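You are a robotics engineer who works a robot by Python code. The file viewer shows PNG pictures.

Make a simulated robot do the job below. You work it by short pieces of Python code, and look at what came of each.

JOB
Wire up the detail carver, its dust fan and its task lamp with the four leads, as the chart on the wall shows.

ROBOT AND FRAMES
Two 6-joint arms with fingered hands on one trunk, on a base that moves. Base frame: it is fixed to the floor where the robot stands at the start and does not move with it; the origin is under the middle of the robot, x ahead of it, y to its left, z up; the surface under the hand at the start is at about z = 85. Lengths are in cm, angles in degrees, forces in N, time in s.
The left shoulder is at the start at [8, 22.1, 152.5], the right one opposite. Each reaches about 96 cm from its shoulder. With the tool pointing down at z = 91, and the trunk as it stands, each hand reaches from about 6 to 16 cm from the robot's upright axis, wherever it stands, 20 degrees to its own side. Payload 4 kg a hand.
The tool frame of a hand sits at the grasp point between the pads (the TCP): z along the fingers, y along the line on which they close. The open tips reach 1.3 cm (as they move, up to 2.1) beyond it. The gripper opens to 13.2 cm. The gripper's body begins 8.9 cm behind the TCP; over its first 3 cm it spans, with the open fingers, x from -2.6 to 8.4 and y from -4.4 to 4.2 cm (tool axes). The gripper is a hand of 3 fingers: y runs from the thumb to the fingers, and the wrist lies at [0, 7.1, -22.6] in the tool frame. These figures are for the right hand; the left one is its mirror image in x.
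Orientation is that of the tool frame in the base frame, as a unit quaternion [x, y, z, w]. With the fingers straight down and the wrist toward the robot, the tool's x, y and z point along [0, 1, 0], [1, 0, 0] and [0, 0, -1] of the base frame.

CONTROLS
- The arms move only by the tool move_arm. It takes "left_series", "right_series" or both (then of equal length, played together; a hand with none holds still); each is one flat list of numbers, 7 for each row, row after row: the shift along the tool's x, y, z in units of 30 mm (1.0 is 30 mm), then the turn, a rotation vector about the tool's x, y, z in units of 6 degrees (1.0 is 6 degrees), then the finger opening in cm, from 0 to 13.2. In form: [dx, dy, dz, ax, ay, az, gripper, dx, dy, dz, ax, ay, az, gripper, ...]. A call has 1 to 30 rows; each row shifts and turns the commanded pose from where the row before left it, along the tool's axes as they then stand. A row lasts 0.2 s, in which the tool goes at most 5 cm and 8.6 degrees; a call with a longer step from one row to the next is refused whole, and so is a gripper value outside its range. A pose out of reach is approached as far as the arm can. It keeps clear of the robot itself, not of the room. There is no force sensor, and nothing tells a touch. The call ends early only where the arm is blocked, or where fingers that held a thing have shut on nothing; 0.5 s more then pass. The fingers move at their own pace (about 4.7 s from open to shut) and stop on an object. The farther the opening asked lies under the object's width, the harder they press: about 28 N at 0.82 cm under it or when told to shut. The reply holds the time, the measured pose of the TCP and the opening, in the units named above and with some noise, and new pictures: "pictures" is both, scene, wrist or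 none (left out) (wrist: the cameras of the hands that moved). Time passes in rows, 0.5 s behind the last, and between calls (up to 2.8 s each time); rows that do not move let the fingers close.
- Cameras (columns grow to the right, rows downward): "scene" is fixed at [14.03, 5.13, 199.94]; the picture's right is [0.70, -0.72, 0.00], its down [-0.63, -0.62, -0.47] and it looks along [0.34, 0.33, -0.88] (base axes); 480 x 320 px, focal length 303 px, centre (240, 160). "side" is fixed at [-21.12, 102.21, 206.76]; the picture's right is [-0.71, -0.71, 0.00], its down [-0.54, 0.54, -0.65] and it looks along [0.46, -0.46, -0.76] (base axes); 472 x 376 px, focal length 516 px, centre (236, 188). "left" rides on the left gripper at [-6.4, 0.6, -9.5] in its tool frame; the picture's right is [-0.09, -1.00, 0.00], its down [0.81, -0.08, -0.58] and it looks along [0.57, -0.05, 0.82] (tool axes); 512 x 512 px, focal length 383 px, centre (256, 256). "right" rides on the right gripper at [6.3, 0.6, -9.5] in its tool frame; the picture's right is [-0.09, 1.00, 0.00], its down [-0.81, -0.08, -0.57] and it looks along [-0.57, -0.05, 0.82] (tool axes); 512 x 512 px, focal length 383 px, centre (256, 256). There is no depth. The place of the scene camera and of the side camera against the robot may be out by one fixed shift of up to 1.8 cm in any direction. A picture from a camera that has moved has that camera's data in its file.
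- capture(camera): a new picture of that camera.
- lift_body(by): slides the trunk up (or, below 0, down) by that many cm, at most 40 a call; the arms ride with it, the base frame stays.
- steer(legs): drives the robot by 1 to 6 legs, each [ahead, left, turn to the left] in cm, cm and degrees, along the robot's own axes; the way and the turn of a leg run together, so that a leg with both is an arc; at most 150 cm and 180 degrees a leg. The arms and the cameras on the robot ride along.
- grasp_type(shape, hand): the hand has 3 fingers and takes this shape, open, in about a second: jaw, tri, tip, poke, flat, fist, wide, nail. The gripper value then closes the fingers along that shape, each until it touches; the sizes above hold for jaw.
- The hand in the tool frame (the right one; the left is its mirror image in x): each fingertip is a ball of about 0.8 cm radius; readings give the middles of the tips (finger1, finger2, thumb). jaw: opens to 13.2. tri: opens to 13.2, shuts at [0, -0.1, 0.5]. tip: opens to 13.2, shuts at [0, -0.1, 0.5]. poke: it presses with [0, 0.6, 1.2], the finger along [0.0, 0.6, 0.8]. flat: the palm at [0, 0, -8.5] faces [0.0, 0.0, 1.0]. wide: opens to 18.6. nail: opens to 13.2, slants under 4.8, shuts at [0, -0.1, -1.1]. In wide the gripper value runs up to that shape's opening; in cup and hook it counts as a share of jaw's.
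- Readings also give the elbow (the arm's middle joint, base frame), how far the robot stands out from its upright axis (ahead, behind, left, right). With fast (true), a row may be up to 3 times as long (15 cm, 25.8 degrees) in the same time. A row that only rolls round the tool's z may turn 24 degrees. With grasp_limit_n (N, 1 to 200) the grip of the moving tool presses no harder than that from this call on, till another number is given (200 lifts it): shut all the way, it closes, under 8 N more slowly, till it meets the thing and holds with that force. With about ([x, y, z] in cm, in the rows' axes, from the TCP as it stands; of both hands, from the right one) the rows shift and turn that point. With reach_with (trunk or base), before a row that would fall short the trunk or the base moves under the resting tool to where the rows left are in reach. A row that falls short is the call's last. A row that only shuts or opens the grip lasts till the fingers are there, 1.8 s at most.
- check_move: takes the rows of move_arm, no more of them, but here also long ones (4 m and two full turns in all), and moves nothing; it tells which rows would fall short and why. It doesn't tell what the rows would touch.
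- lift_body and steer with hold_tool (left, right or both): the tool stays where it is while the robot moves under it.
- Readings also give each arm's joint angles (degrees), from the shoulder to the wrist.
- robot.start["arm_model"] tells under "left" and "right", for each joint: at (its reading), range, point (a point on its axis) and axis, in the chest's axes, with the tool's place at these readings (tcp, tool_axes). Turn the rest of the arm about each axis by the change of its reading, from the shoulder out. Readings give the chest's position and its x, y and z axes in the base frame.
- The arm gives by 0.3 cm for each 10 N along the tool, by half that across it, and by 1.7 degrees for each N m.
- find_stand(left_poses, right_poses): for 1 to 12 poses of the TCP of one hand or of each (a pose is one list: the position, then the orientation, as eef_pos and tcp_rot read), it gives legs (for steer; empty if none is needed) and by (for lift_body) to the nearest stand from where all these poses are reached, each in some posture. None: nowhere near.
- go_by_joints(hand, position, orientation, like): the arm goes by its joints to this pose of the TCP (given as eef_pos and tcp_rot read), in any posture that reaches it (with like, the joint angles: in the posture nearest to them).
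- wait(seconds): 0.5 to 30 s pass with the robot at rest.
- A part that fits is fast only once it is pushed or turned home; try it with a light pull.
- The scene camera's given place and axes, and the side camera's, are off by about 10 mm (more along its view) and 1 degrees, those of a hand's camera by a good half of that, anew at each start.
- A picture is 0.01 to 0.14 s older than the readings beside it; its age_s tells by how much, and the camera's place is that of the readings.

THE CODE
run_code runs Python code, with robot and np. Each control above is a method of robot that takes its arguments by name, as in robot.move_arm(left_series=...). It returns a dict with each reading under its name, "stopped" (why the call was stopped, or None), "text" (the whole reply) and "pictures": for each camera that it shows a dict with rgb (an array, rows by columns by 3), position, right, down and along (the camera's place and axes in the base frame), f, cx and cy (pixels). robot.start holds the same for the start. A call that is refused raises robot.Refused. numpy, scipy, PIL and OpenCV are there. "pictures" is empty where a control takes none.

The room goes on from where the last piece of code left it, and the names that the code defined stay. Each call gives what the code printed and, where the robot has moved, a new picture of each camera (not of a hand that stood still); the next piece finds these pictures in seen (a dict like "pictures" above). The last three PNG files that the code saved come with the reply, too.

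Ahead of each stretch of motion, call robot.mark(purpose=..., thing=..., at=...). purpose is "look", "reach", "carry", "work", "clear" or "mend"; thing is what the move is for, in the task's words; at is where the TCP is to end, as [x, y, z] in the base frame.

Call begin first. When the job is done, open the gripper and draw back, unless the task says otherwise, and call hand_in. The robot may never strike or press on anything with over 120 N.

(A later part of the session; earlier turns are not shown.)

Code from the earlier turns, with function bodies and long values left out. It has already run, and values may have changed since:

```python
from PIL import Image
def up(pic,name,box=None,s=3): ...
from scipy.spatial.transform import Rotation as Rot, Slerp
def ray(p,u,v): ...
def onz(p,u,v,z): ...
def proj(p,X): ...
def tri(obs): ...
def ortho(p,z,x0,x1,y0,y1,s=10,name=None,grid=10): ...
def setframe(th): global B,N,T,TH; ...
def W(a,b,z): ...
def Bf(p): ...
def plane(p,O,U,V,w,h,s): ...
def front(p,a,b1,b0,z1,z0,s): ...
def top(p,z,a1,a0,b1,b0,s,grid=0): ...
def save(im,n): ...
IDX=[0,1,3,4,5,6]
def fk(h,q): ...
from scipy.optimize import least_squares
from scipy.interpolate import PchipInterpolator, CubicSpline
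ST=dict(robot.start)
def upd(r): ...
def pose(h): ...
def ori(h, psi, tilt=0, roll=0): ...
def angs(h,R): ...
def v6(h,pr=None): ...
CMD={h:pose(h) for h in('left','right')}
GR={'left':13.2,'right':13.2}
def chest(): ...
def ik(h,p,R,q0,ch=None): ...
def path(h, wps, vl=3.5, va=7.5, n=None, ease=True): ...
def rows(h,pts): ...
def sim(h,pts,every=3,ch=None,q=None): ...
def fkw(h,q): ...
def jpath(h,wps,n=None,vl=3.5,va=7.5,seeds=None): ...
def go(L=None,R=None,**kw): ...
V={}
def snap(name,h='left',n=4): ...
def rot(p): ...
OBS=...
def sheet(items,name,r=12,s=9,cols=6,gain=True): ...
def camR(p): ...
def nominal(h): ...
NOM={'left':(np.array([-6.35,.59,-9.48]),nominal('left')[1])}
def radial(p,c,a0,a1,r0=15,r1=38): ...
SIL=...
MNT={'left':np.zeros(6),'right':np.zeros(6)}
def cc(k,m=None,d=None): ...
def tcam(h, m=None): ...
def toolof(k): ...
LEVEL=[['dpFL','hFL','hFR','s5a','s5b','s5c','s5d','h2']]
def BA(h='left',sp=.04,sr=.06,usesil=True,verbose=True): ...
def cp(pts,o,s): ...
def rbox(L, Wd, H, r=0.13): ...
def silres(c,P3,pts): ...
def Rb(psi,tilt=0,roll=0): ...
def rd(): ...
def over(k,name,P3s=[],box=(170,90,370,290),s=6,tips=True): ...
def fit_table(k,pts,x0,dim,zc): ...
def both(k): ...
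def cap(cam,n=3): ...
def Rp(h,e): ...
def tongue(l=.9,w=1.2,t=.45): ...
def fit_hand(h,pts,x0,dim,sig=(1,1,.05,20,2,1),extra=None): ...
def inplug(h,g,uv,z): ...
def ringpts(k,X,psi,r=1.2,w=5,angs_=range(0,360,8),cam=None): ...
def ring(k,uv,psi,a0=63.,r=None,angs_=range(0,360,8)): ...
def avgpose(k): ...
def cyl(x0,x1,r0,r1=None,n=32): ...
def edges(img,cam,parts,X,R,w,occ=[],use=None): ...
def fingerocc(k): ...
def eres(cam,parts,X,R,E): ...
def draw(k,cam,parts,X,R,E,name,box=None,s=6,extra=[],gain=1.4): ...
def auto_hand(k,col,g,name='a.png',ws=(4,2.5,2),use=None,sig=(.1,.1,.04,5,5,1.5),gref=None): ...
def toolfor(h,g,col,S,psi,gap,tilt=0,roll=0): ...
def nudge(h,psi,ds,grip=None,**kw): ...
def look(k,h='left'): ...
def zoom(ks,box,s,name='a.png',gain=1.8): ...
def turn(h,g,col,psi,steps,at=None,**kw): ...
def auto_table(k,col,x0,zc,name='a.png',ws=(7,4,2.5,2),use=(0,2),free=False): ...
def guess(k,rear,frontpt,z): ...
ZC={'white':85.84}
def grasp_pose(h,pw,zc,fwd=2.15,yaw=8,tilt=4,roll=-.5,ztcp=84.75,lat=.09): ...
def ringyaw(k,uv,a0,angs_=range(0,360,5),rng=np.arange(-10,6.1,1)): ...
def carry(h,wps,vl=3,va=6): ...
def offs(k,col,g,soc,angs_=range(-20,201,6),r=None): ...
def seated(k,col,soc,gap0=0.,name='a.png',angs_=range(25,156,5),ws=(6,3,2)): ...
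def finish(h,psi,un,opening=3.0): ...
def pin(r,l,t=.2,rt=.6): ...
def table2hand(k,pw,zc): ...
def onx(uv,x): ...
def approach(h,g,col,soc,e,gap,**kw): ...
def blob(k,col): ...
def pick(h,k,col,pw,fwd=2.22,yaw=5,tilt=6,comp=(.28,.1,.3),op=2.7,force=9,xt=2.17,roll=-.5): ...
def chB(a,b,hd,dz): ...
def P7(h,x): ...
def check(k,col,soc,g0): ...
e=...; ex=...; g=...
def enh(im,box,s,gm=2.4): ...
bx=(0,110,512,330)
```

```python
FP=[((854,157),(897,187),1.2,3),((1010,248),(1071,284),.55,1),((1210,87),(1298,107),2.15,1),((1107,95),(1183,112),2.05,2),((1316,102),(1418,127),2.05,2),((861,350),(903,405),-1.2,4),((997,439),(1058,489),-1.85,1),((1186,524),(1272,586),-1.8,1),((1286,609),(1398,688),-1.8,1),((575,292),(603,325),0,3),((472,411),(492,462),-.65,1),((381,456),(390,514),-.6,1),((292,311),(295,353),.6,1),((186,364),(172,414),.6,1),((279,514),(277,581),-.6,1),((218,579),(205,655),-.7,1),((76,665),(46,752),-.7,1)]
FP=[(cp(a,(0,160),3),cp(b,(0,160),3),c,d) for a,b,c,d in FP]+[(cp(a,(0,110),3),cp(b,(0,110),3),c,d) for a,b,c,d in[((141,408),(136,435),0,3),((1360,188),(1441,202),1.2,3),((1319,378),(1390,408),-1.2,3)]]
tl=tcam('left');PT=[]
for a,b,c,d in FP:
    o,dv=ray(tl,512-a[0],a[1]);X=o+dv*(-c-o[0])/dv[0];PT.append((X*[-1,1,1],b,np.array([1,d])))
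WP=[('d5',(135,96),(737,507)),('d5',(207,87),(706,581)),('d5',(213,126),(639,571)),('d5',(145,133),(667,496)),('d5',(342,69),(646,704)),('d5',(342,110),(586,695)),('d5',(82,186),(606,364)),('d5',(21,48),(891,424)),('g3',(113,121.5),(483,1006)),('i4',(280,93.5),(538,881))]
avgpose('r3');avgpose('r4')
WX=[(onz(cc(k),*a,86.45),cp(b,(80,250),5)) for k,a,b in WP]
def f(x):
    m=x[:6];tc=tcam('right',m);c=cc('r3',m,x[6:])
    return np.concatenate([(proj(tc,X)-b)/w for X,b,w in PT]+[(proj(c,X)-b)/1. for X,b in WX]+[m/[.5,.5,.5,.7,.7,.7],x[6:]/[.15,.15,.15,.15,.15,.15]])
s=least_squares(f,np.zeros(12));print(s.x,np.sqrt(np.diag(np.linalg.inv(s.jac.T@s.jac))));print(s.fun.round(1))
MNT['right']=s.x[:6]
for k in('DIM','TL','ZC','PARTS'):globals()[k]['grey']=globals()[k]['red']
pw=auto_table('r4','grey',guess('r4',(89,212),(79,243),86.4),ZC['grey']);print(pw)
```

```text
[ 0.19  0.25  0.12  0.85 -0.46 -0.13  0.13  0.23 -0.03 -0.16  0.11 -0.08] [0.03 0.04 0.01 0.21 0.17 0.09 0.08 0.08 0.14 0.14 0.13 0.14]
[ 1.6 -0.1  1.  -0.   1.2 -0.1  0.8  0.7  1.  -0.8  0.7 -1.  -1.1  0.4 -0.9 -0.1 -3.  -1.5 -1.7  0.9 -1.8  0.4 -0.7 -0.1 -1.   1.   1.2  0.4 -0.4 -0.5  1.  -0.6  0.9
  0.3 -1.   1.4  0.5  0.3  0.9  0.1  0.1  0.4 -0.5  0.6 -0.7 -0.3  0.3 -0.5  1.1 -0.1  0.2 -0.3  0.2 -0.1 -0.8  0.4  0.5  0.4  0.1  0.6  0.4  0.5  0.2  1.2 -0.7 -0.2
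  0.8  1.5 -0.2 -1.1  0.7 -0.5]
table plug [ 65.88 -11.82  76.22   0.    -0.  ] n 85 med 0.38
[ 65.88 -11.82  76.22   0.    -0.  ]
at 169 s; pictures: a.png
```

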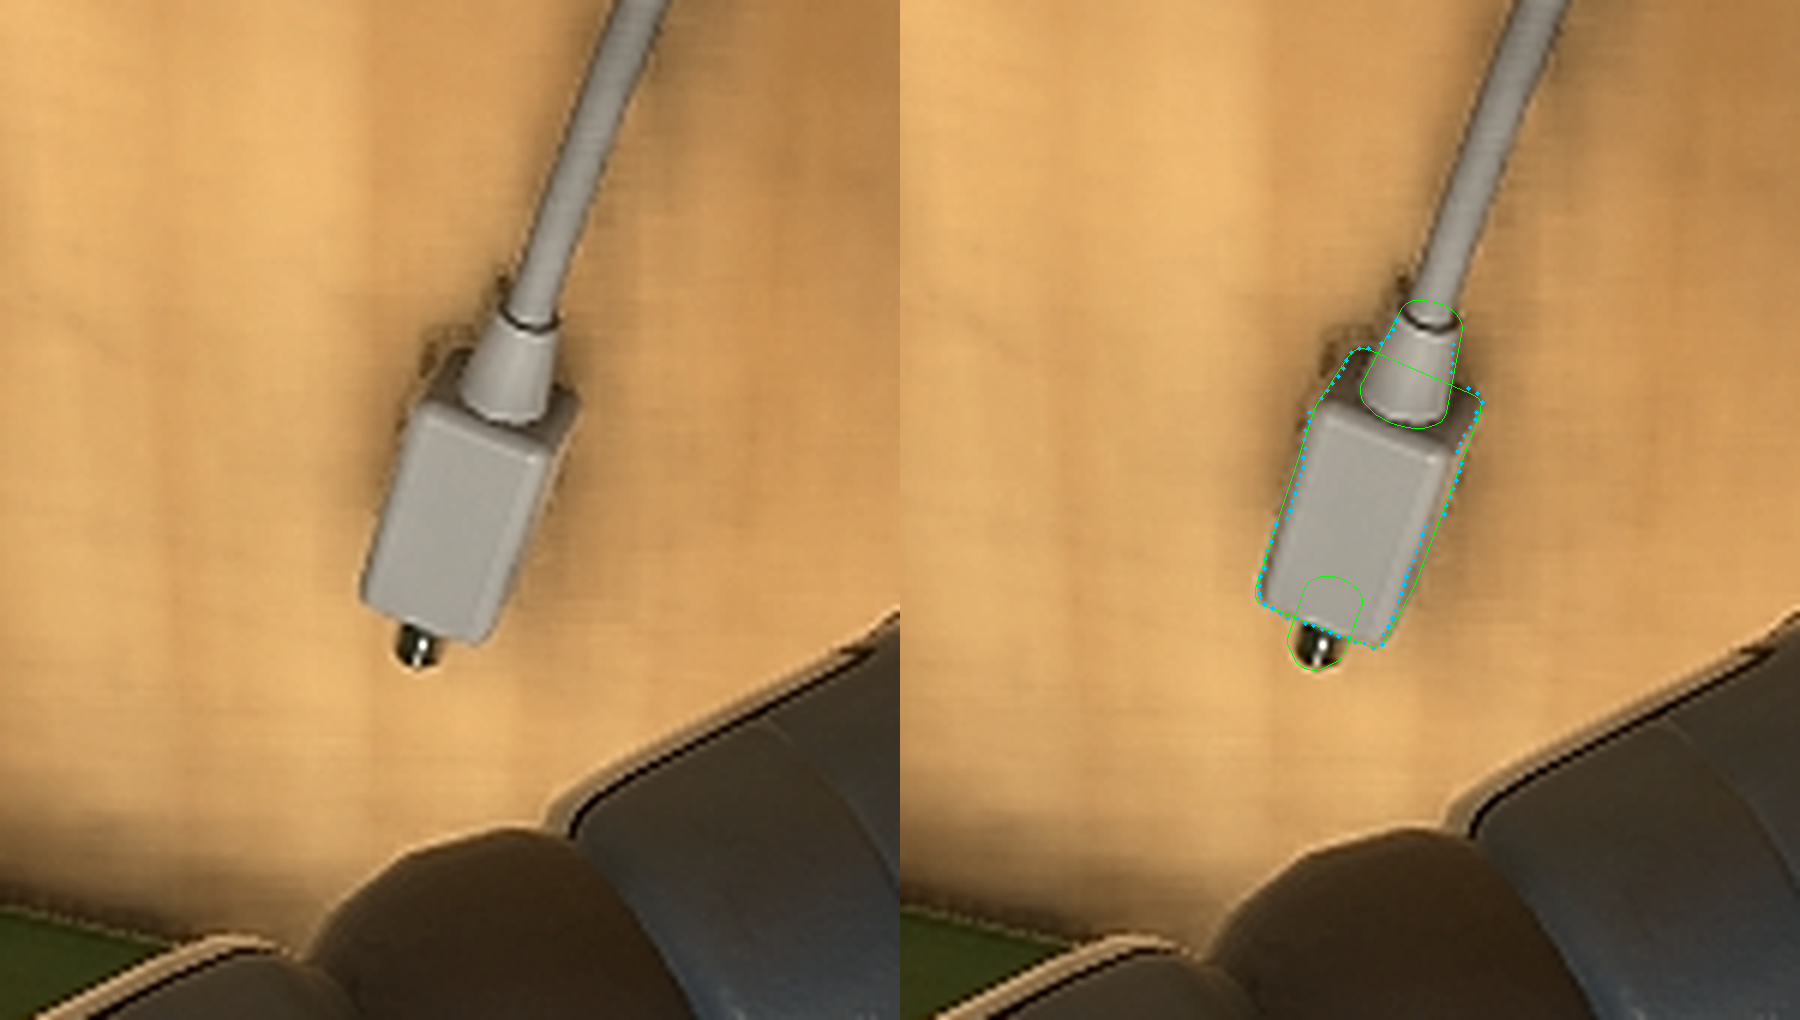

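```python
x0=v6('left',CMD['left'])
pl=path('left',[np.r_[x0+[-.3,0,2.6,-1,0,-2],3],[56.5,14,94,-16,6,-9,2.7],[44,42,96,-22,6,-3,2.7],[32,77,95,-22,6,0,2.7]],vl=4.2);print(len(pl))
pl=np.vstack([np.r_[x0+[-.05,0,.9,0,0,-.5],3],pl]);sim('left',pl,3)
pr=path('right',[[70,-16.8,92,86,8,.5,2.7],[72.4,-15.6,87.8,81,8,.5,2.7]],n=len(pl));sim('right',pr,6)
print(robot.check_move(left_series=rows('left',pl)[0],right_series=rows('right',pr)[0])['text'][:600])
```

```text
21
0 [60.5  9.4 89.5 -7.7  5.1 -7. ] q [ -46.   36.   57.  -30. -109.  -56.] e0.00 elb [ 34.  30. 115.] wr [ 58.   5. 113.]
3 [ 56.6  13.9  94.  -15.9   6.   -9. ] q [ -46.   23.   85.  -33. -115.  -71.] e0.67 elb [ 30.  36. 110.] wr [ 53.  11. 117.]
4 [ 54.5  17.3  94.5 -17.5   6.   -8.8] q [ -44.   17.   95.  -34. -115.  -76.] e1.49 elb [ 27.  39. 108.] wr [ 51.  15. 117.]
5 [ 52.7  20.8  94.9 -18.8   6.   -8.1] q [ -43.   11.  103.  -35. -115.  -80.] e1.93 elb [ 25.  41. 107.] wr [ 49.  19. 117.]
6 [ 51.   24.4  95.3 -19.8   6.   -7.3] q [ -41.    5.  110.  -36. -115.  -84.] e2.02 elb [ 23.  44. 106.] wr [ 47.  22. 117.]
7 [ 49.5  28.1  95.6 -20.6   6.   -6.3] q [ -39.    1.  117.  -38. -115.  -88.] e1.78 elb [ 20.  46. 105.] wr [ 45.  26. 118.]
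8 [ 48.   31.8  95.8 -21.3   6.   -5.2] q [ -36.   -4.  122.  -39. -115.  -91.] e1.25 elb [ 18.  48. 105.] wr [ 44.  29. 118.]
9 [ 46.5  35.5  95.9 -21.7   6.   -4.3] q [ -34.   -8.  127.  -40. -115.  -95.] e0.43 elb [ 16.  49. 105.] wr [ 42.  32. 119.]
12 [ 42.2  46.6  96.  -22.    6.   -2.4] q [ -18.  -22.  139.  -38. -104. -106.] e0.00 elb [  7.  52. 107.] wr [ 38.  42. 119.]
15 [ 38.1  57.9  95.9 -22.    6.   -1.2] q [  14.  -31.  144.  -27.  -84. -128.] e0.00 elb [  1.  45. 109.] wr [ 33.  53. 118.]
18 [ 34.4  69.2  95.5 -22.    6.   -0.3] q [  51.  -26.  140.   -7.  -75. -161.] e0.00 elb [  9.  38. 107.] wr [ 30.  64. 118.]
20 [ 32.4  75.7  95.1 -22.    6.   -0. ] q [  63.  -19.  135.    1.  -75. -172.] e0.50 elb [ 13.  41. 106.] wr [ 28.  70. 118.]
21 [ 32.  77.  95. -22.   6.   0.] q [  64.  -17.  133.    0.  -76. -172.] e1.13 elb [ 14.  42. 106.] wr [ 28.  71. 117.]
0 [ 58.  -21.5  95.2 111.1   6.3  -0.4] q [ 41.  16.  98.  38. -95. 130.] e0.00 elb [ 27.  -5. 108.] wr [ 52. -26. 118.]
6 [ 63.1 -19.6  94.7 100.5   7.2   0.1] q [ 35.  18.  93.  32. -86. 142.] e0.00 elb [ 30.  -4. 108.] wr [ 57. -24. 117.]
12 [ 68.  -17.7  93.1  90.1   7.9   0.4] q [ 29.  21.  86.  25. -75. 154.] e0.00 elb [ 32.  -4. 109.] wr [ 61. -21. 116.]
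18 [ 71.7 -16.   89.5  82.4   8.    0.5] q [ 25.  23.  77.  19. -65. 162.] e0.00 elb [ 33.  -3. 110.] wr [ 64. -18. 112.]
21 [ 72.4 -15.6  87.8  81.    8.    0.5] q [ 24.  24.  73.  18. -61. 163.] e0.00 elb [ 34.  -3. 110.] wr [ 65. -18. 110.]
left hand would fall short: row 4, 5, 6, 7, 8, 9, 11, 22 (row 4: joint 5 at its end (1 is at the shoulder); short by 2.2 cm and 2.0 degrees; no clear posture reaches the last pose from here; it does with the base 10.0 cm ahead and 0.0 to the left; it does with the tool turned by [11.0, -11.0, 1.0] degrees about the base axes; with reach_with the robot looks for a place from which the rows are in reach)
left fingertips at the last pose, as now bent (base frame): [[-0.2, 81.1, 95.9], [2.2, 81.1, 96.2], [1.0, 85.8, 96.1]]
right fingertips at the last pose, as now bent (base frame): [[71.3, 10.8,
at 169 s; pictures: scene, side
```

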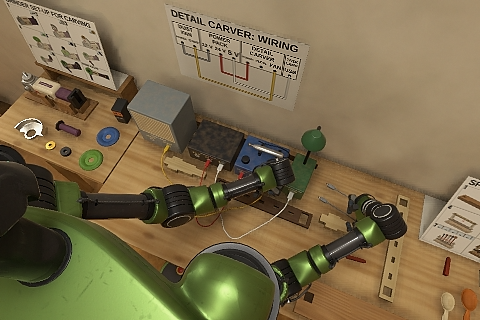

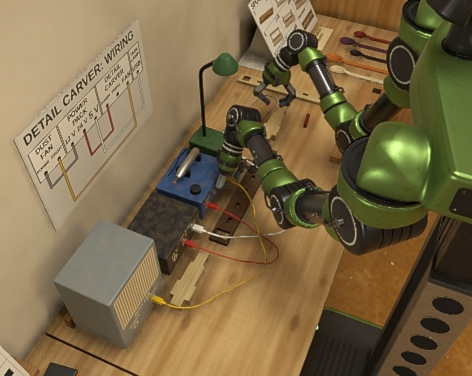

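```python
pl=path('left',[np.r_[x0+[-.3,0,2.6,-1,1,-2],3],[56.5,14,94,-15,11,-13,2.7],[47,46,96,-6,13,-8,2.7],[34,81,95,18,6,0,2.7]],vl=4.3)
pl=np.vstack([np.r_[x0+[-.05,0,.9,0,0,-.5],3],pl]);sim('left',pl,4)
pr=path('right',[[70,-16.8,92,86,8,.5,2.7],[72.4,-15.6,87.8,81,8,.5,2.7]],n=len(pl))
t=robot.check_move(left_series=rows('left',pl)[0],right_series=rows('right',pr)[0])['text'];print(t[:400])
if t.startswith('every row'):
    robot.mark(purpose='reach',thing='grey lead',at=[float(v) for v in W(72.4,-15.6,84.8)])
    go(L=pl,R=pr);look('j1','right');look('j1L');up(V['j1'],'b.png',s=2)
```

```text
0 [60.5  9.4 89.5 -7.7  5.1 -7. ] q [ -46.   36.   57.  -30. -109.  -56.] e0.00 elb [ 34.  30. 115.] wr [ 58.   5. 113.]
4 [ 54.7  17.9  94.5 -14.7  11.6 -12.8] q [ -44.   13.  101.  -32. -115.  -72.] e0.00 elb [ 26.  40. 107.] wr [ 50.  17. 118.]
5 [ 53.4  21.8  95.  -14.1  12.  -12.4] q [ -41.    8.  108.  -33. -115.  -74.] e0.22 elb [ 24.  43. 106.] wr [ 48.  21. 118.]
6 [ 52.2  25.8  95.3 -13.1  12.3 -11.8] q [ -38.    3.  115.  -34. -115.  -77.] e0.32 elb [ 22.  45. 106.] wr [ 47.  25. 118.]
7 [ 51.2  29.8  95.6 -11.9  12.6 -11.1] q [ -35.   -1.  120.  -35. -115.  -80.] e0.15 elb [ 20.  47. 105.] wr [ 46.  28. 118.]
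8 [ 50.3  33.8  95.7 -10.6  12.8 -10.4] q [ -31.   -5.  125.  -35. -114.  -82.] e0.00 elb [ 18.  48. 105.] wr [ 45.  32. 119.]
12 [45.7 49.8 96.  -4.4 12.9 -7.3] q [  -6.  -19.  137.  -34. -103.  -97.] e0.00 elb [  8.  50. 106.] wr [ 40.  46. 119.]
16 [40.2 65.4 95.8  5.1 10.6 -3.9] q [  30.  -21.  138.  -28.  -91. -118.] e0.00 elb [  8.  44. 106.] wr [ 36.  60. 118.]
20 [34.5 79.7 95.1 16.8  6.5 -0.4] q [  55.  -10.  127.  -27.  -87. -131.] e0.00 elb [ 15.  46. 105.] wr [ 34.  72. 118.]
21 [34. 81. 95. 18.  6. -0.] q [  56.   -9.  126.  -27.  -87. -132.] e0.00 elb [ 16.  47. 105.] wr [ 34.  74. 117.]
left hand would fall short: row 7 (row 7: joint 5 at its end (1 is at the shoulder); short by 3.1 cm and 1.0 degrees; another posture of the arm reaches the last pose; with reach_with the robot looks for a place from which the rows are in reach)
left fingertips at the last pose, as now bent (base frame): [[2.0, 85.3, 95.9], [3.9, 86.8, 96.1], [-0.1, 89.7, 96.1]]
right fingertips at the last pose,
at 169 s; pictures: scene, side
```

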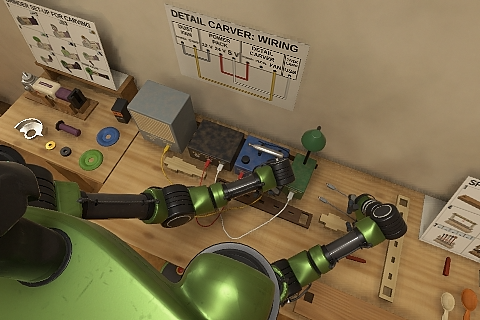

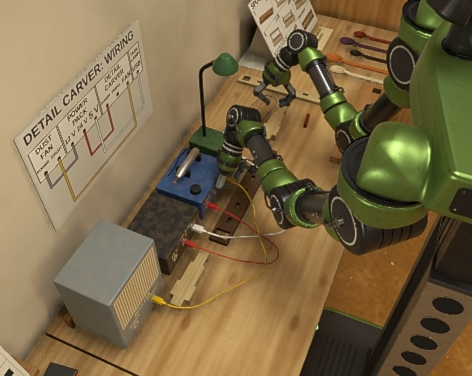

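```python
pl=path('left',[np.r_[x0+[-.3,0,2.6,-1,1,-2],3],[56.5,14,94,-16,13,-15,2.7],[47,46,96,-10,16,-11,2.7],[34,81,95,18,6,0,2.7]],vl=4.3)
pl=np.vstack([np.r_[x0+[-.05,0,.9,0,0,-.5],3],pl]);sim('left',pl,6)
pr=path('right',[[70,-16.8,92,86,8,.5,2.7],[72.4,-15.6,87.8,81,8,.5,2.7]],n=len(pl))
t=robot.check_move(left_series=rows('left',pl)[0],right_series=rows('right',pr)[0])['text'];print(t[:400])
if t.startswith('every row'):
    robot.mark(purpose='reach',thing='grey lead',at=[float(v) for v in W(72.4,-15.6,84.8)])
    go(L=pl,R=pr);look('j1','right');look('j1L');up(V['j1'],'b.png',s=2)
```

```text
0 [60.5  9.4 89.5 -7.7  5.1 -7. ] q [ -46.   36.   57.  -30. -109.  -56.] e0.00 elb [ 34.  30. 115.] wr [ 58.   5. 113.]
6 [ 52.4  25.2  95.3 -14.9  15.  -14.2] q [ -38.    2.  116.  -32. -112.  -77.] e0.00 elb [ 21.  45. 105.] wr [ 46.  25. 118.]
12 [ 45.9  49.4  96.   -8.7  15.9 -10.3] q [  -2.  -22.  138.  -28.  -97. -100.] e0.00 elb [  7.  49. 107.] wr [ 39.  48. 119.]
18 [37.2 73.  95.5  9.3  9.7 -3.2] q [  47.  -17.  134.  -23.  -87. -129.] e0.00 elb [ 12.  43. 106.] wr [ 34.  67. 118.]
21 [34. 81. 95. 18.  6.  0.] q [  56.   -9.  126.  -27.  -87. -132.] e0.00 elb [ 16.  47. 105.] wr [ 34.  74. 117.]
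left hand would fall short: row 16, 17, 18, 19, 20, 21, 22 (row 16: the arm would meet the robot's body; short by 4.0 cm and 3.0 degrees; another posture of the arm reaches the last pose; with reach_with the robot looks for a place from which the rows are in reach)
left fingertips at the last pose, as now bent (base frame): [[2.0, 85.3, 95.9], [3.8, 86.8, 96.1], [-0.1, 89.7, 96.1]]
right fingertip
at 169 s; pictures: scene, side
```

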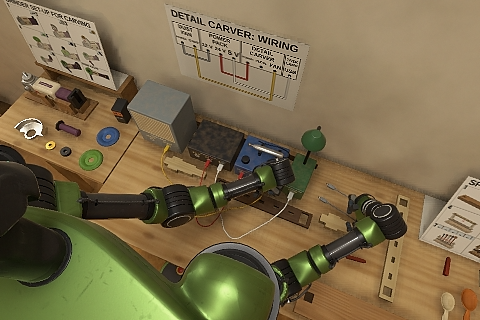

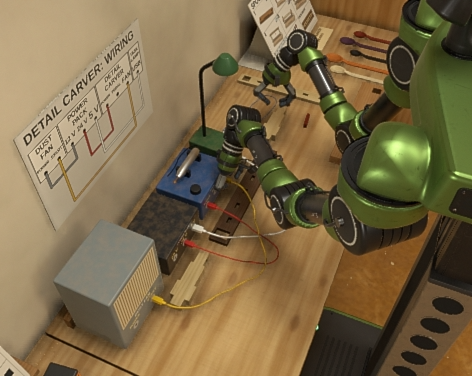

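```python
pl=path('left',[np.r_[x0+[-.3,0,2.6,-1,1,-2],3],[57,14,94,-16,13,-15,2.7],[53,46,96,-8,15,-10,2.7],[50,68,96,6,10,-4,2.7],[42,84,95,18,6,0,2.7]],vl=4.3)
pl=np.vstack([np.r_[x0+[-.05,0,.9,0,0,-.5],3],pl]);sim('left',pl,6)
pr=path('right',[[70,-16.8,92,86,8,.5,2.7],[72.4,-15.6,87.8,81,8,.5,2.7]],n=len(pl))
t=robot.check_move(left_series=rows('left',pl)[0],right_series=rows('right',pr)[0])['text'];print(t[:400])
if t.startswith('every row'):
    robot.mark(purpose='reach',thing='grey lead',at=[float(v) for v in W(72.4,-15.6,84.8)])
    go(L=pl,R=pr);look('j1','right');look('j1L');up(V['j1'],'b.png',s=2)
```

```text
0 [60.5  9.4 89.5 -7.7  5.1 -7. ] q [ -46.   36.   57.  -30. -109.  -56.] e0.00 elb [ 34.  30. 115.] wr [ 58.   5. 113.]
6 [ 54.9  26.3  95.3 -14.2  14.4 -13.8] q [ -35.    4.  113.  -32. -111.  -79.] e0.00 elb [ 23.  45. 106.] wr [ 49.  26. 118.]
12 [52.3 51.8 96.  -5.2 14.4 -8.6] q [   1.  -10.  129.  -30. -100. -102.] e0.00 elb [ 15.  49. 105.] wr [ 46.  49. 119.]
18 [46.6 76.6 95.7 12.2  7.9 -1.8] q [  38.   -1.  119.  -31.  -93. -121.] e0.00 elb [ 20.  50. 105.] wr [ 45.  70. 118.]
21 [42. 84. 95. 18.  6. -0.] q [  49.    2.  114.  -31.  -89. -126.] e0.00 elb [ 21.  52. 105.] wr [ 42.  77. 117.]
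every row is in reach
left fingertips at the last pose, as now bent (base frame): [[8.3, 91.1, 95.9], [10.2, 92.6, 96.1], [6.2, 95.4, 96.1]]
right fingertips at the last pose, as now bent (base frame): [[71.3, 10.8, 88.7], [70.8, 13.1, 89.0], [75.4, 12.9, 88.9]]
left cmd [42. 84. 95. 18.  6.  0.] meas [41.96 84.38 95.01 18.    5.88  0.07] grip 2.72 q [  48.8    1.8  115.5  -30.8  -89.9 -126. ] 
  tips [[-1.19, 2.07, -1.07], [1.11, 2.21, -1.12], [-0.01, -2.21, -1.28]]
right cmd [ 72.4 -15.6  87.8  81.    8.    0.5] meas [ 72.58 -15.45  87.66  81.13   7.97   0.49] grip 2.77 q [ 24.8  24.   72.9  18.7 -60.8 163. ] 
  tips [[1.12, 2.12, -1.11], [-1.2, 2.12, -1.11], [0.02, -2.36, -1.17]]
j1 avg [ 72.55 -15.44  87.68  81.12   7.96   0.49] minus cmd [ 0.15  0.16 -0.12  0.12 -0.04 -0.01]
j1L avg [41.96 84.38 95.06 18.08  5.9   0.06] minus cmd [-0.04  0.38  0.06  0.08 -0.1   0.06]
at 174 s; pictures: scene, right, left, side, b.png
```

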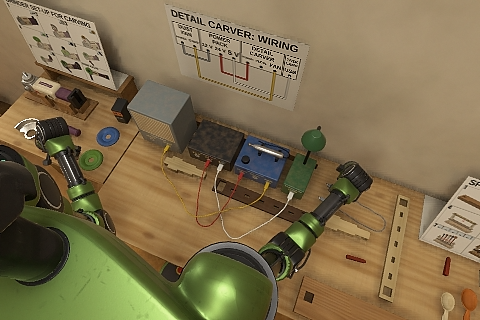

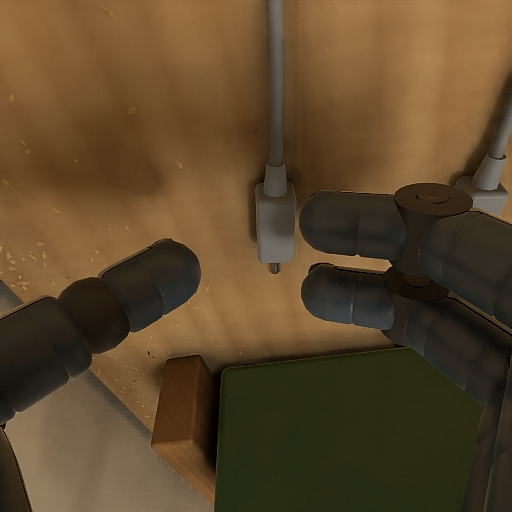

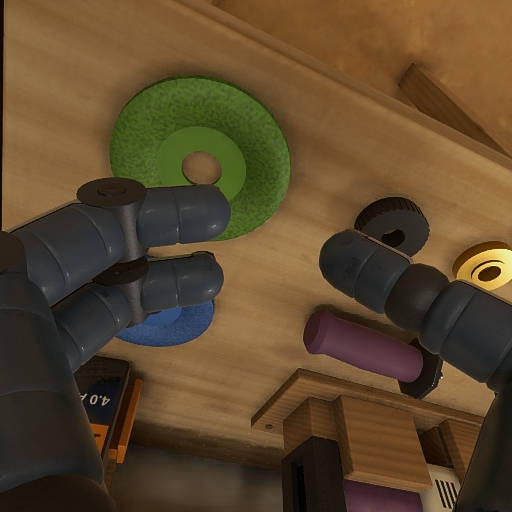

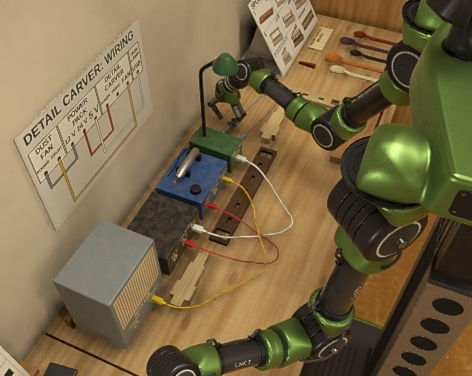

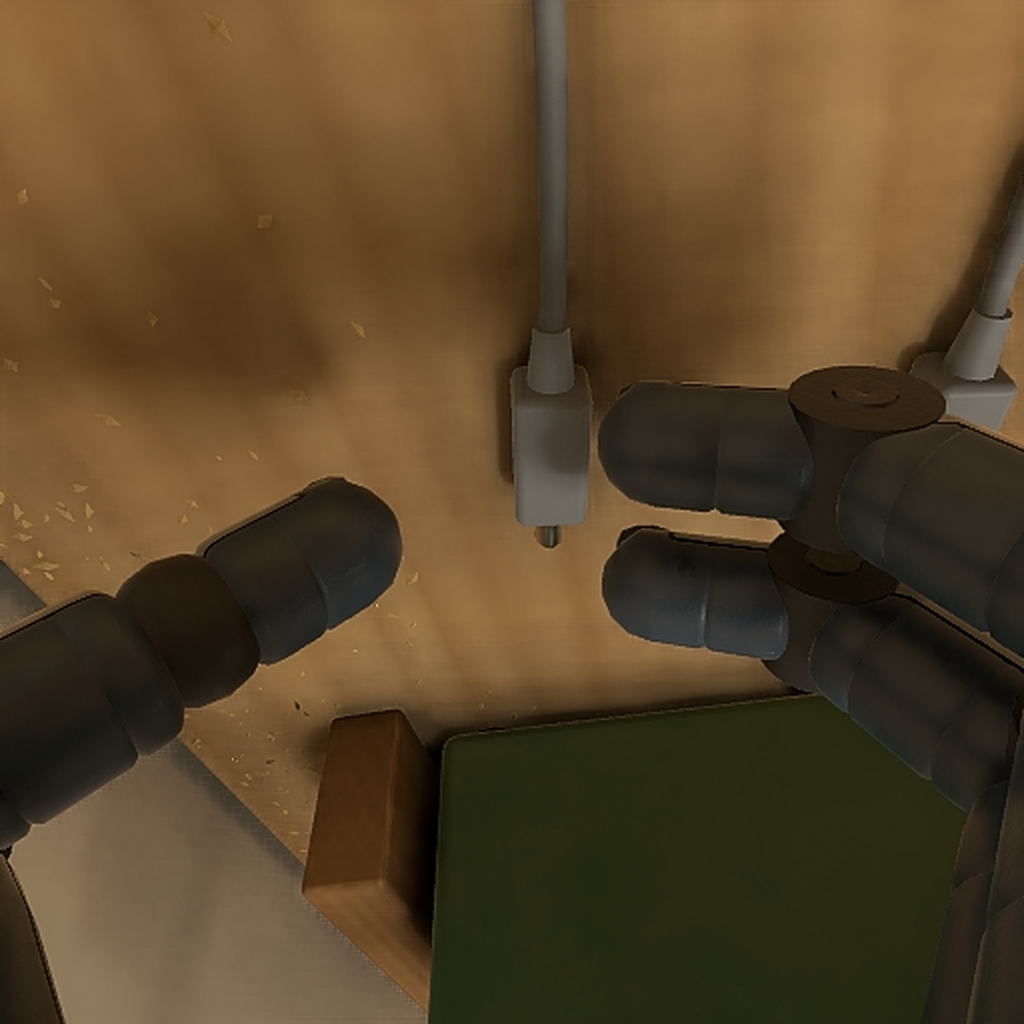

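```python
pw=auto_table('j1','grey',guess('j1',(276,199),(275.5,262),86.4),ZC['grey'])
g0=table2hand('j1',pw,ZC['grey']);print(g0)
g1=auto_hand('j1','grey',g0,None,use=(0,2),sig=(1,1,1,10,.3,.3));P_,R_=toolof('j1');print(Bf(P_+R_@g1[:3]))
for k,col,p0 in(('i1','yellow',[34.3,30.67,-99.57,0,0]),('h2','yellow',[40.99,29.61,-100.2,0,0])):
    g1=auto_hand(k,col,table2hand(k,p0,ZC[col]),None,use=(0,2),sig=(1,1,1,10,.3,.3));P_,R_=toolof(k);print(k,Bf(P_+R_@g1[:3]))
xg=grasp_pose('right',pw,ZC['grey'],2.2,yaw=5,tilt=7);print(xg);sim('right',[xg])
```

```text
table plug [ 72.29 -13.26  77.26  -0.     0.  ] n 154 med 0.28
[-1.84  0.57  2.11 -3.96 -7.91 -1.03]
inhand [-1.82  0.57  2.07 -3.95 -7.96 -1.01] tip [-2.75  0.51  2.2 ] n 153 med 0.21
[ 72.28 -13.29  85.89]
inhand [ 1.86 -0.3   1.63  1.49 -5.95  0.59] tip [ 3.2  -0.33  1.77] n 152 med 0.2
i1 [34.3  30.71 85.91]
inhand [ 2.11 -0.21  1.91  2.98 -9.    0.87] tip [ 3.44 -0.28  2.12] n 144 med 0.2
h2 [40.99 29.63 85.88]
[ 71.73 -15.25  84.75  82.26   7.     0.5 ]
0 [ 71.7 -15.2  84.8  82.3   7.    0.5] q [ 24.  23.  69.  19. -57. 160.] e0.00 elb [ 33.  -3. 110.] wr [ 65. -17. 107.]
at 174 s; pictures: a.png
```

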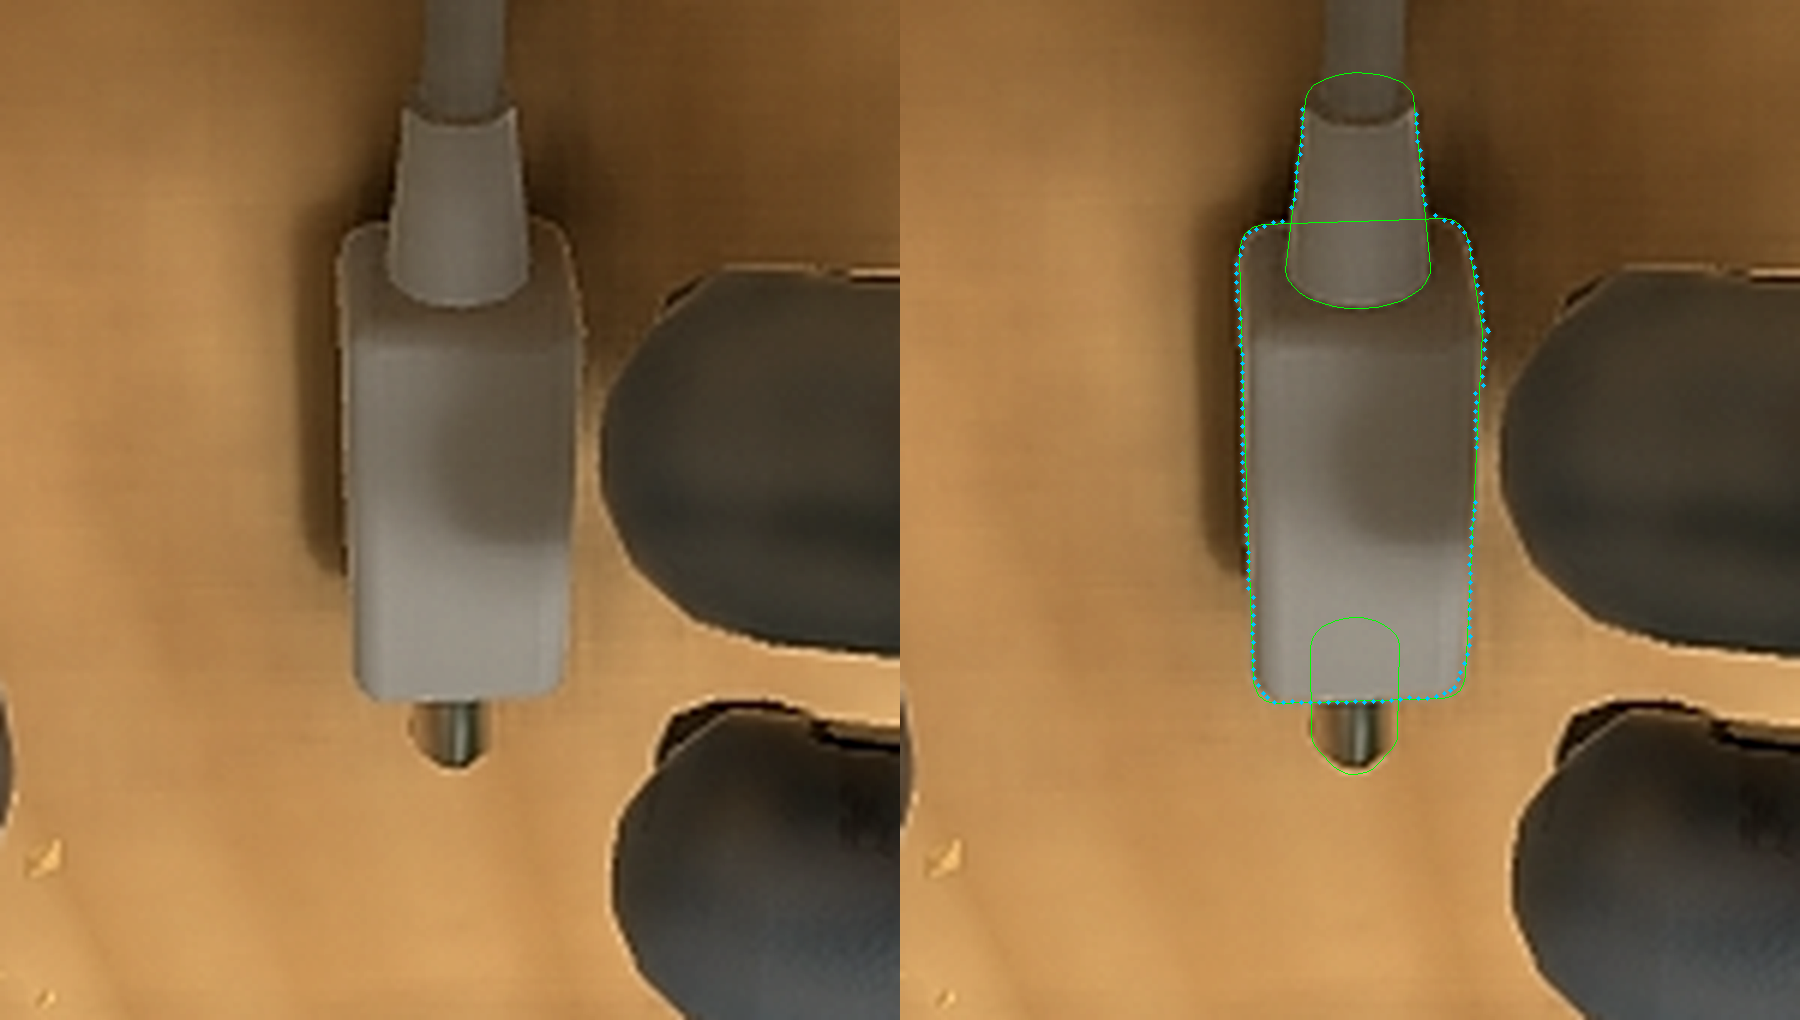

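```python
gd=pick('right','j2','grey',pw,fwd=2.2,yaw=5,tilt=7,comp=(.1,.05,.03),op=2.4,xt=2.08,force=9)
```

```text
right cmd [ 71.63 -15.3   84.72  82.26   7.     0.5 ] meas [ 71.83 -15.26  84.86  82.02   6.85   0.57] grip 2.36 q [ 24.4  22.7  70.1  18.9 -56.9 160.5] 
  tips [[1.27, 2.01, -1.09], [-1.17, 2.04, -0.95], [-0.01, -2.04, -1.22]]
j2a avg [ 71.83 -15.23  84.88  82.05   6.79   0.5 ] minus cmd [ 0.21  0.07  0.16 -0.21 -0.21 -0.  ]
table plug [ 72.27 -13.35  77.27  -0.    -0.  ] n 174 med 0.28
open [-2.02 -0.16 -0.74 -4.87 -6.72 -1.07]
trim [-0.13 -0.04  0.  ]
right cmd [ 71.48 -15.35  84.72  82.26   7.     0.5 ] meas [ 71.89 -15.11  84.76  82.18   6.85   0.56] grip 0.78 q [ 24.5  22.4  70.5  18.9 -57.1 160.4] 
  tips [[1.13, 1.09, -1.06], [-1.2, 1.02, -0.99], [0.0, -1.35, -1.31]]
j2b avg [ 71.76 -15.14  84.76  82.12   6.79   0.55] minus cmd [ 0.28  0.2   0.04 -0.14 -0.21  0.05]
inhand [-2.12 -0.32 -0.75 -7.72 -6.67 -2.89] tip [-3.04 -0.45 -0.64] n 78 med 0.09
at 177 s; pictures: scene, right, side, a.png
```

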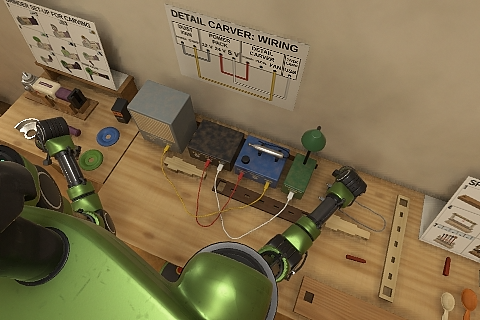

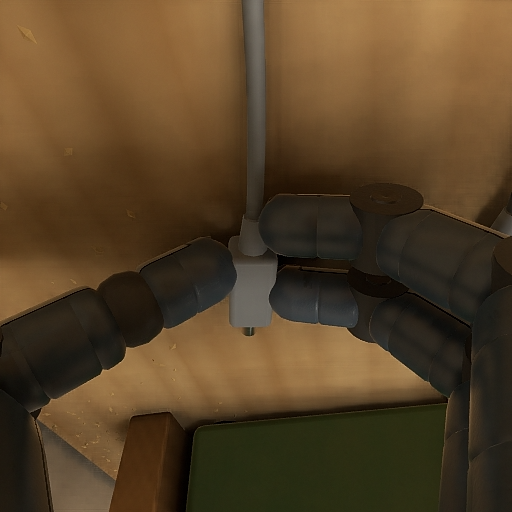

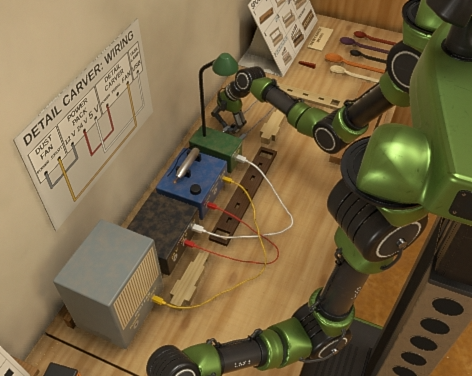

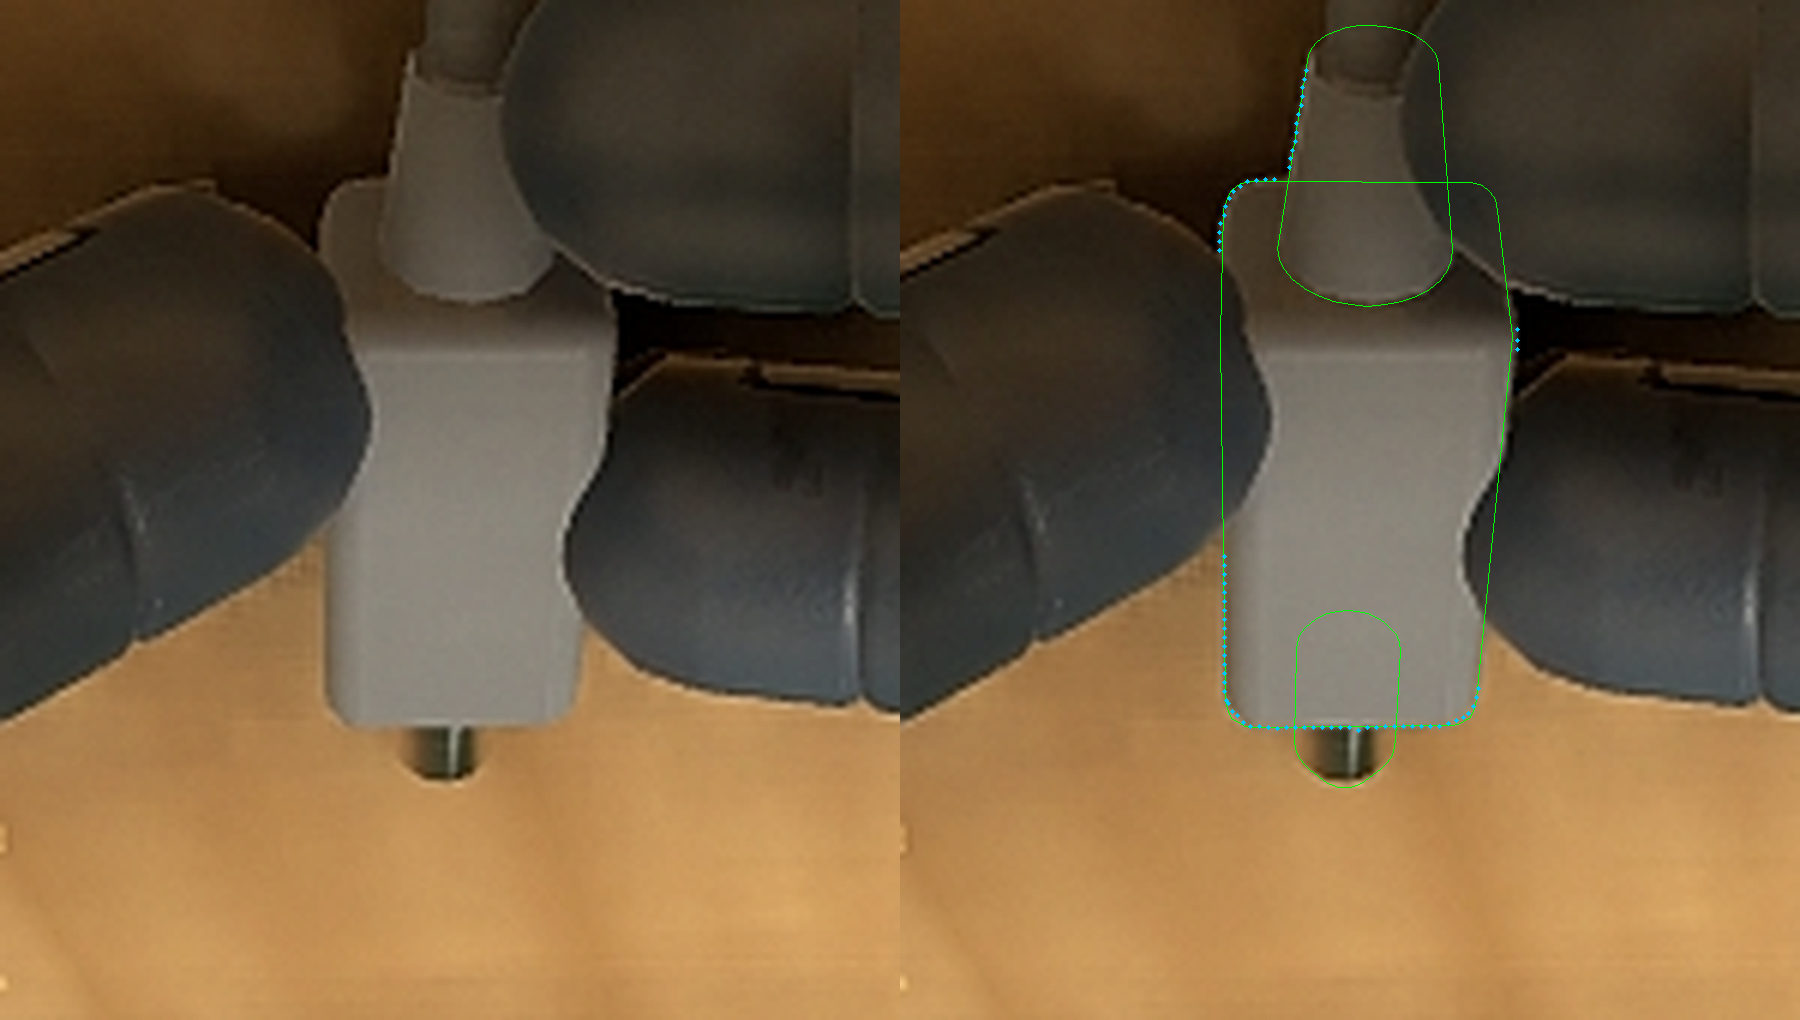

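```python
def wpath(h,wps,vl=3.5,va=7.,n=None,ease=(2,2),show=0):
    q=np.array(ST[h+'_joint angles'],float);p0,R0_=fkw(h,q);dp=CMD[h][0]-p0;dR=CMD[h][1]@R0_.T
    w=np.array([np.r_[Bf(CMD[h][0]),q[4:]]]+[list(x) for x in wps],float)
    def solve(ys):
        qq=q.copy();out=[]
        for y in ys:
            qq[4:]=y[3:]
            def f(x): qq[[0,1,3]]=x;return fkw(h,qq)[0]+dp-W(*y[:3])
            s=least_squares(f,qq[[0,1,3]].copy());qq[[0,1,3]]=s.x
            if s.cost>1e-3:print('unreach',y)
            out.append((W(*y[:3]),dR@fkw(h,qq)[1],qq.copy()))
        return out
    def dist(a,b): return max(np.linalg.norm(a[0]-b[0])/vl,np.degrees(Rot.from_matrix(a[1].T@b[1]).magnitude())/va,1e-6)
    E=solve(w);t=np.r_[0,np.cumsum([dist(a,b) for a,b in zip(E,E[1:])])];f=PchipInterpolator(t,w)
    tt=np.linspace(0,t[-1],80);E=solve(f(tt));c=np.r_[0,np.cumsum([dist(a,b) for a,b in zip(E,E[1:])])]
    if n is None:n=int(np.ceil(c[-1]+sum(ease)/2))
    wt=np.ones(n)
    for i in range(ease[0]):wt[i]=(i+1)/(ease[0]+1)
    for i in range(ease[1]):wt[-1-i]=(i+1)/(ease[1]+1)
    E=solve(f(np.interp(np.cumsum(wt)/wt.sum()*c[-1],c,tt)));cp_,ca=chest()
    if show:
        for i,(p,R,qq) in enumerate(E):
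            if i%show==0 or i==n-1:
                P_=[Bf(ca@x+cp_) for x in fk(h,qq)[2]];print(i,v6(h,(p,R)).round(0),'q',qq[IDX].round(0),'elb',P_[3].round(0),'wr',P_[5].round(0),'g',(R.T@[0,0,-1]).round(1))
    return np.array([np.r_[v6(h,(p,R)),GR[h]] for p,R,_ in E]),np.array([e[2] for e in E])
WPS=[(71.4,-15.5,87,19,-58,160),(70,-20,100,21,-42,159),(68,-22,118,26,0,156),(65,-19,141,60,35,150),(53,-12,143,95,62,145),(50,10,143,105,70,140),(50,40,142,110,70,135),(48,61,135,115,65,135),(40,54,116,130,85,130),(46,45,100,140,100,128),(57.7,40.5,89,148,109,125)]
pts,Q=wpath('right',WPS,show=3)
sd=cap('side');sc=cap('scene');up(sd,'a.png',(180,40,300,180),6);up(sc,'b.png',(270,110,400,250),6)
```

```text
0 [ 71. -15.  86.  83.   6.  -1.] q [ 25.  21.  74.  19. -58. 160.] elb [ 32.  -3. 109.] wr [ 63. -17. 108.] g [0.1 0.  1. ]
3 [ 71. -18.  94.  80.   2. -18.] q [ 27.  12.  96.  20. -52. 159.] elb [ 27.  -1. 107.] wr [ 57. -16. 113.] g [0.  0.3 0.9]
6 [ 70. -20. 102.  74.  -1. -38.] q [ 29.   4. 110.  21. -38. 159.] elb [ 22.   1. 106.] wr [ 51. -15. 116.] g [-0.   0.6  0.8]
9 [ 69. -22. 110.  68.  -1. -58.] q [ 29.  -1. 117.  23. -19. 158.] elb [ 19.   3. 105.] wr [ 48. -13. 116.] g [-0.   0.8  0.5]
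12 [ 68. -22. 119.  63.   3. -78.] q [ 27.  -3. 120.  26.   2. 156.] elb [ 18.   4. 105.] wr [ 47. -11. 117.] g [0.  1.  0.2]
15 [ 67. -21. 129.  65.  13. -96.] q [ 25.   0. 122.  36.  16. 154.] elb [ 20.   3. 105.] wr [ 48. -10. 120.] g [ 0.2  1.  -0.1]
18 [  66.  -20.  138.   74.   27. -112.] q [ 21.   5. 124.  50.  27. 152.] elb [ 24.   2. 106.] wr [ 50.  -9. 125.] g [ 0.4  0.8 -0.3]
21 [  64.  -18.  141.   89.   42. -128.] q [ 16.   7. 127.  65.  39. 149.] elb [ 25.   2. 106.] wr [ 51.  -5. 127.] g [ 0.7  0.6 -0.5]
24 [  59.  -16.  142.  113.   55. -150.] q [ 11.   3. 137.  80.  51. 147.] elb [ 22.   4. 105.] wr [ 47.  -1. 129.] g [ 0.8  0.3 -0.5]
27 [ 53. -13. 143. 151.  60. 179.] q [  3.  -3. 151.  94.  61. 145.] elb [ 19.   5. 105.] wr [ 40.   3. 132.] g [ 0.9 -0.  -0.5]
30 [  51.   -4.  143. -176.   61.  163.] q [-14.  -9. 162. 101.  67. 143.] elb [ 15.   4. 105.] wr [ 33.   9. 134.] g [ 0.9 -0.1 -0.5]
33 [  50.    7.  143. -150.   61.  157.] q [-33. -11. 167. 104.  70. 141.] elb [ 14.   3. 105.] wr [ 29.  12. 135.] g [ 0.9 -0.2 -0.4]
36 [  50.   17.  143. -133.   62.  156.] q [-47.  -7. 164. 107.  70. 138.] elb [ 16.   4. 105.] wr [ 28.  16. 135.] g [ 0.9 -0.2 -0.4]
39 [  50.   28.  143. -123.   64.  157.] q [-57.   0. 156. 108.  70. 136.] elb [ 19.   8. 105.] wr [ 28.  22. 135.] g [ 0.9 -0.2 -0.4]
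42 [  50.   38.  142. -114.   67.  156.] q [-64.   9. 145. 110.  70. 135.] elb [ 21.  13. 106.] wr [ 29.  30. 135.] g [ 0.9 -0.2 -0.4]
45 [  50.   48.  141. -108.   72.  156.] q [-69.  17. 133. 111.  69. 135.] elb [ 22.  18. 108.] wr [ 30.  37. 135.] g [ 0.9 -0.1 -0.3]
48 [  49.   58.  138. -104.   78.  159.] q [-72.  22. 119. 113.  66. 135.] elb [ 22.  22. 109.] wr [ 30.  44. 134.] g [ 1.  -0.1 -0.2]
51 [ 45.  60. 129. -43.  82. 103.] q [-75.  16. 120. 119.  69. 134.] elb [ 21.  18. 108.] wr [ 28.  44. 130.] g [ 1.  -0.1 -0. ]
54 [ 41.  56. 121.  10.  72.  51.] q [-78.   8. 126. 127.  80. 131.] elb [ 19.  13. 106.] wr [ 25.  40. 127.] g [ 1.  -0.2  0.2]
57 [ 41.  52. 111.  22.  58.  35.] q [-76.   2. 126. 133.  90. 129.] elb [ 18.  10. 105.] wr [ 25.  38. 124.] g [ 0.8 -0.3  0.4]
60 [ 44.  46. 103.  20.  44.  26.] q [-68.   1. 121. 138.  97. 128.] elb [ 18.   9. 105.] wr [ 30.  38. 120.] g [ 0.7 -0.3  0.6]
63 [50. 43. 95. 14. 29. 19.] q [-58.   7. 106. 143. 104. 127.] elb [ 21.  12. 106.] wr [ 39.  39. 116.] g [ 0.5 -0.3  0.8]
66 [57. 41. 90.  8. 15. 12.] q [-48.  20.  83. 148. 109. 125.] elb [ 28.  17. 109.] wr [ 50.  42. 112.] g [ 0.3 -0.2  0.9]
67 [58. 40. 89.  7. 13. 11.] q [-47.  22.  79. 148. 109. 125.] elb [ 29.  17. 109.] wr [ 52.  43. 112.] g [ 0.2 -0.2  1. ]
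at 177 s; pictures: a.png, b.png
```

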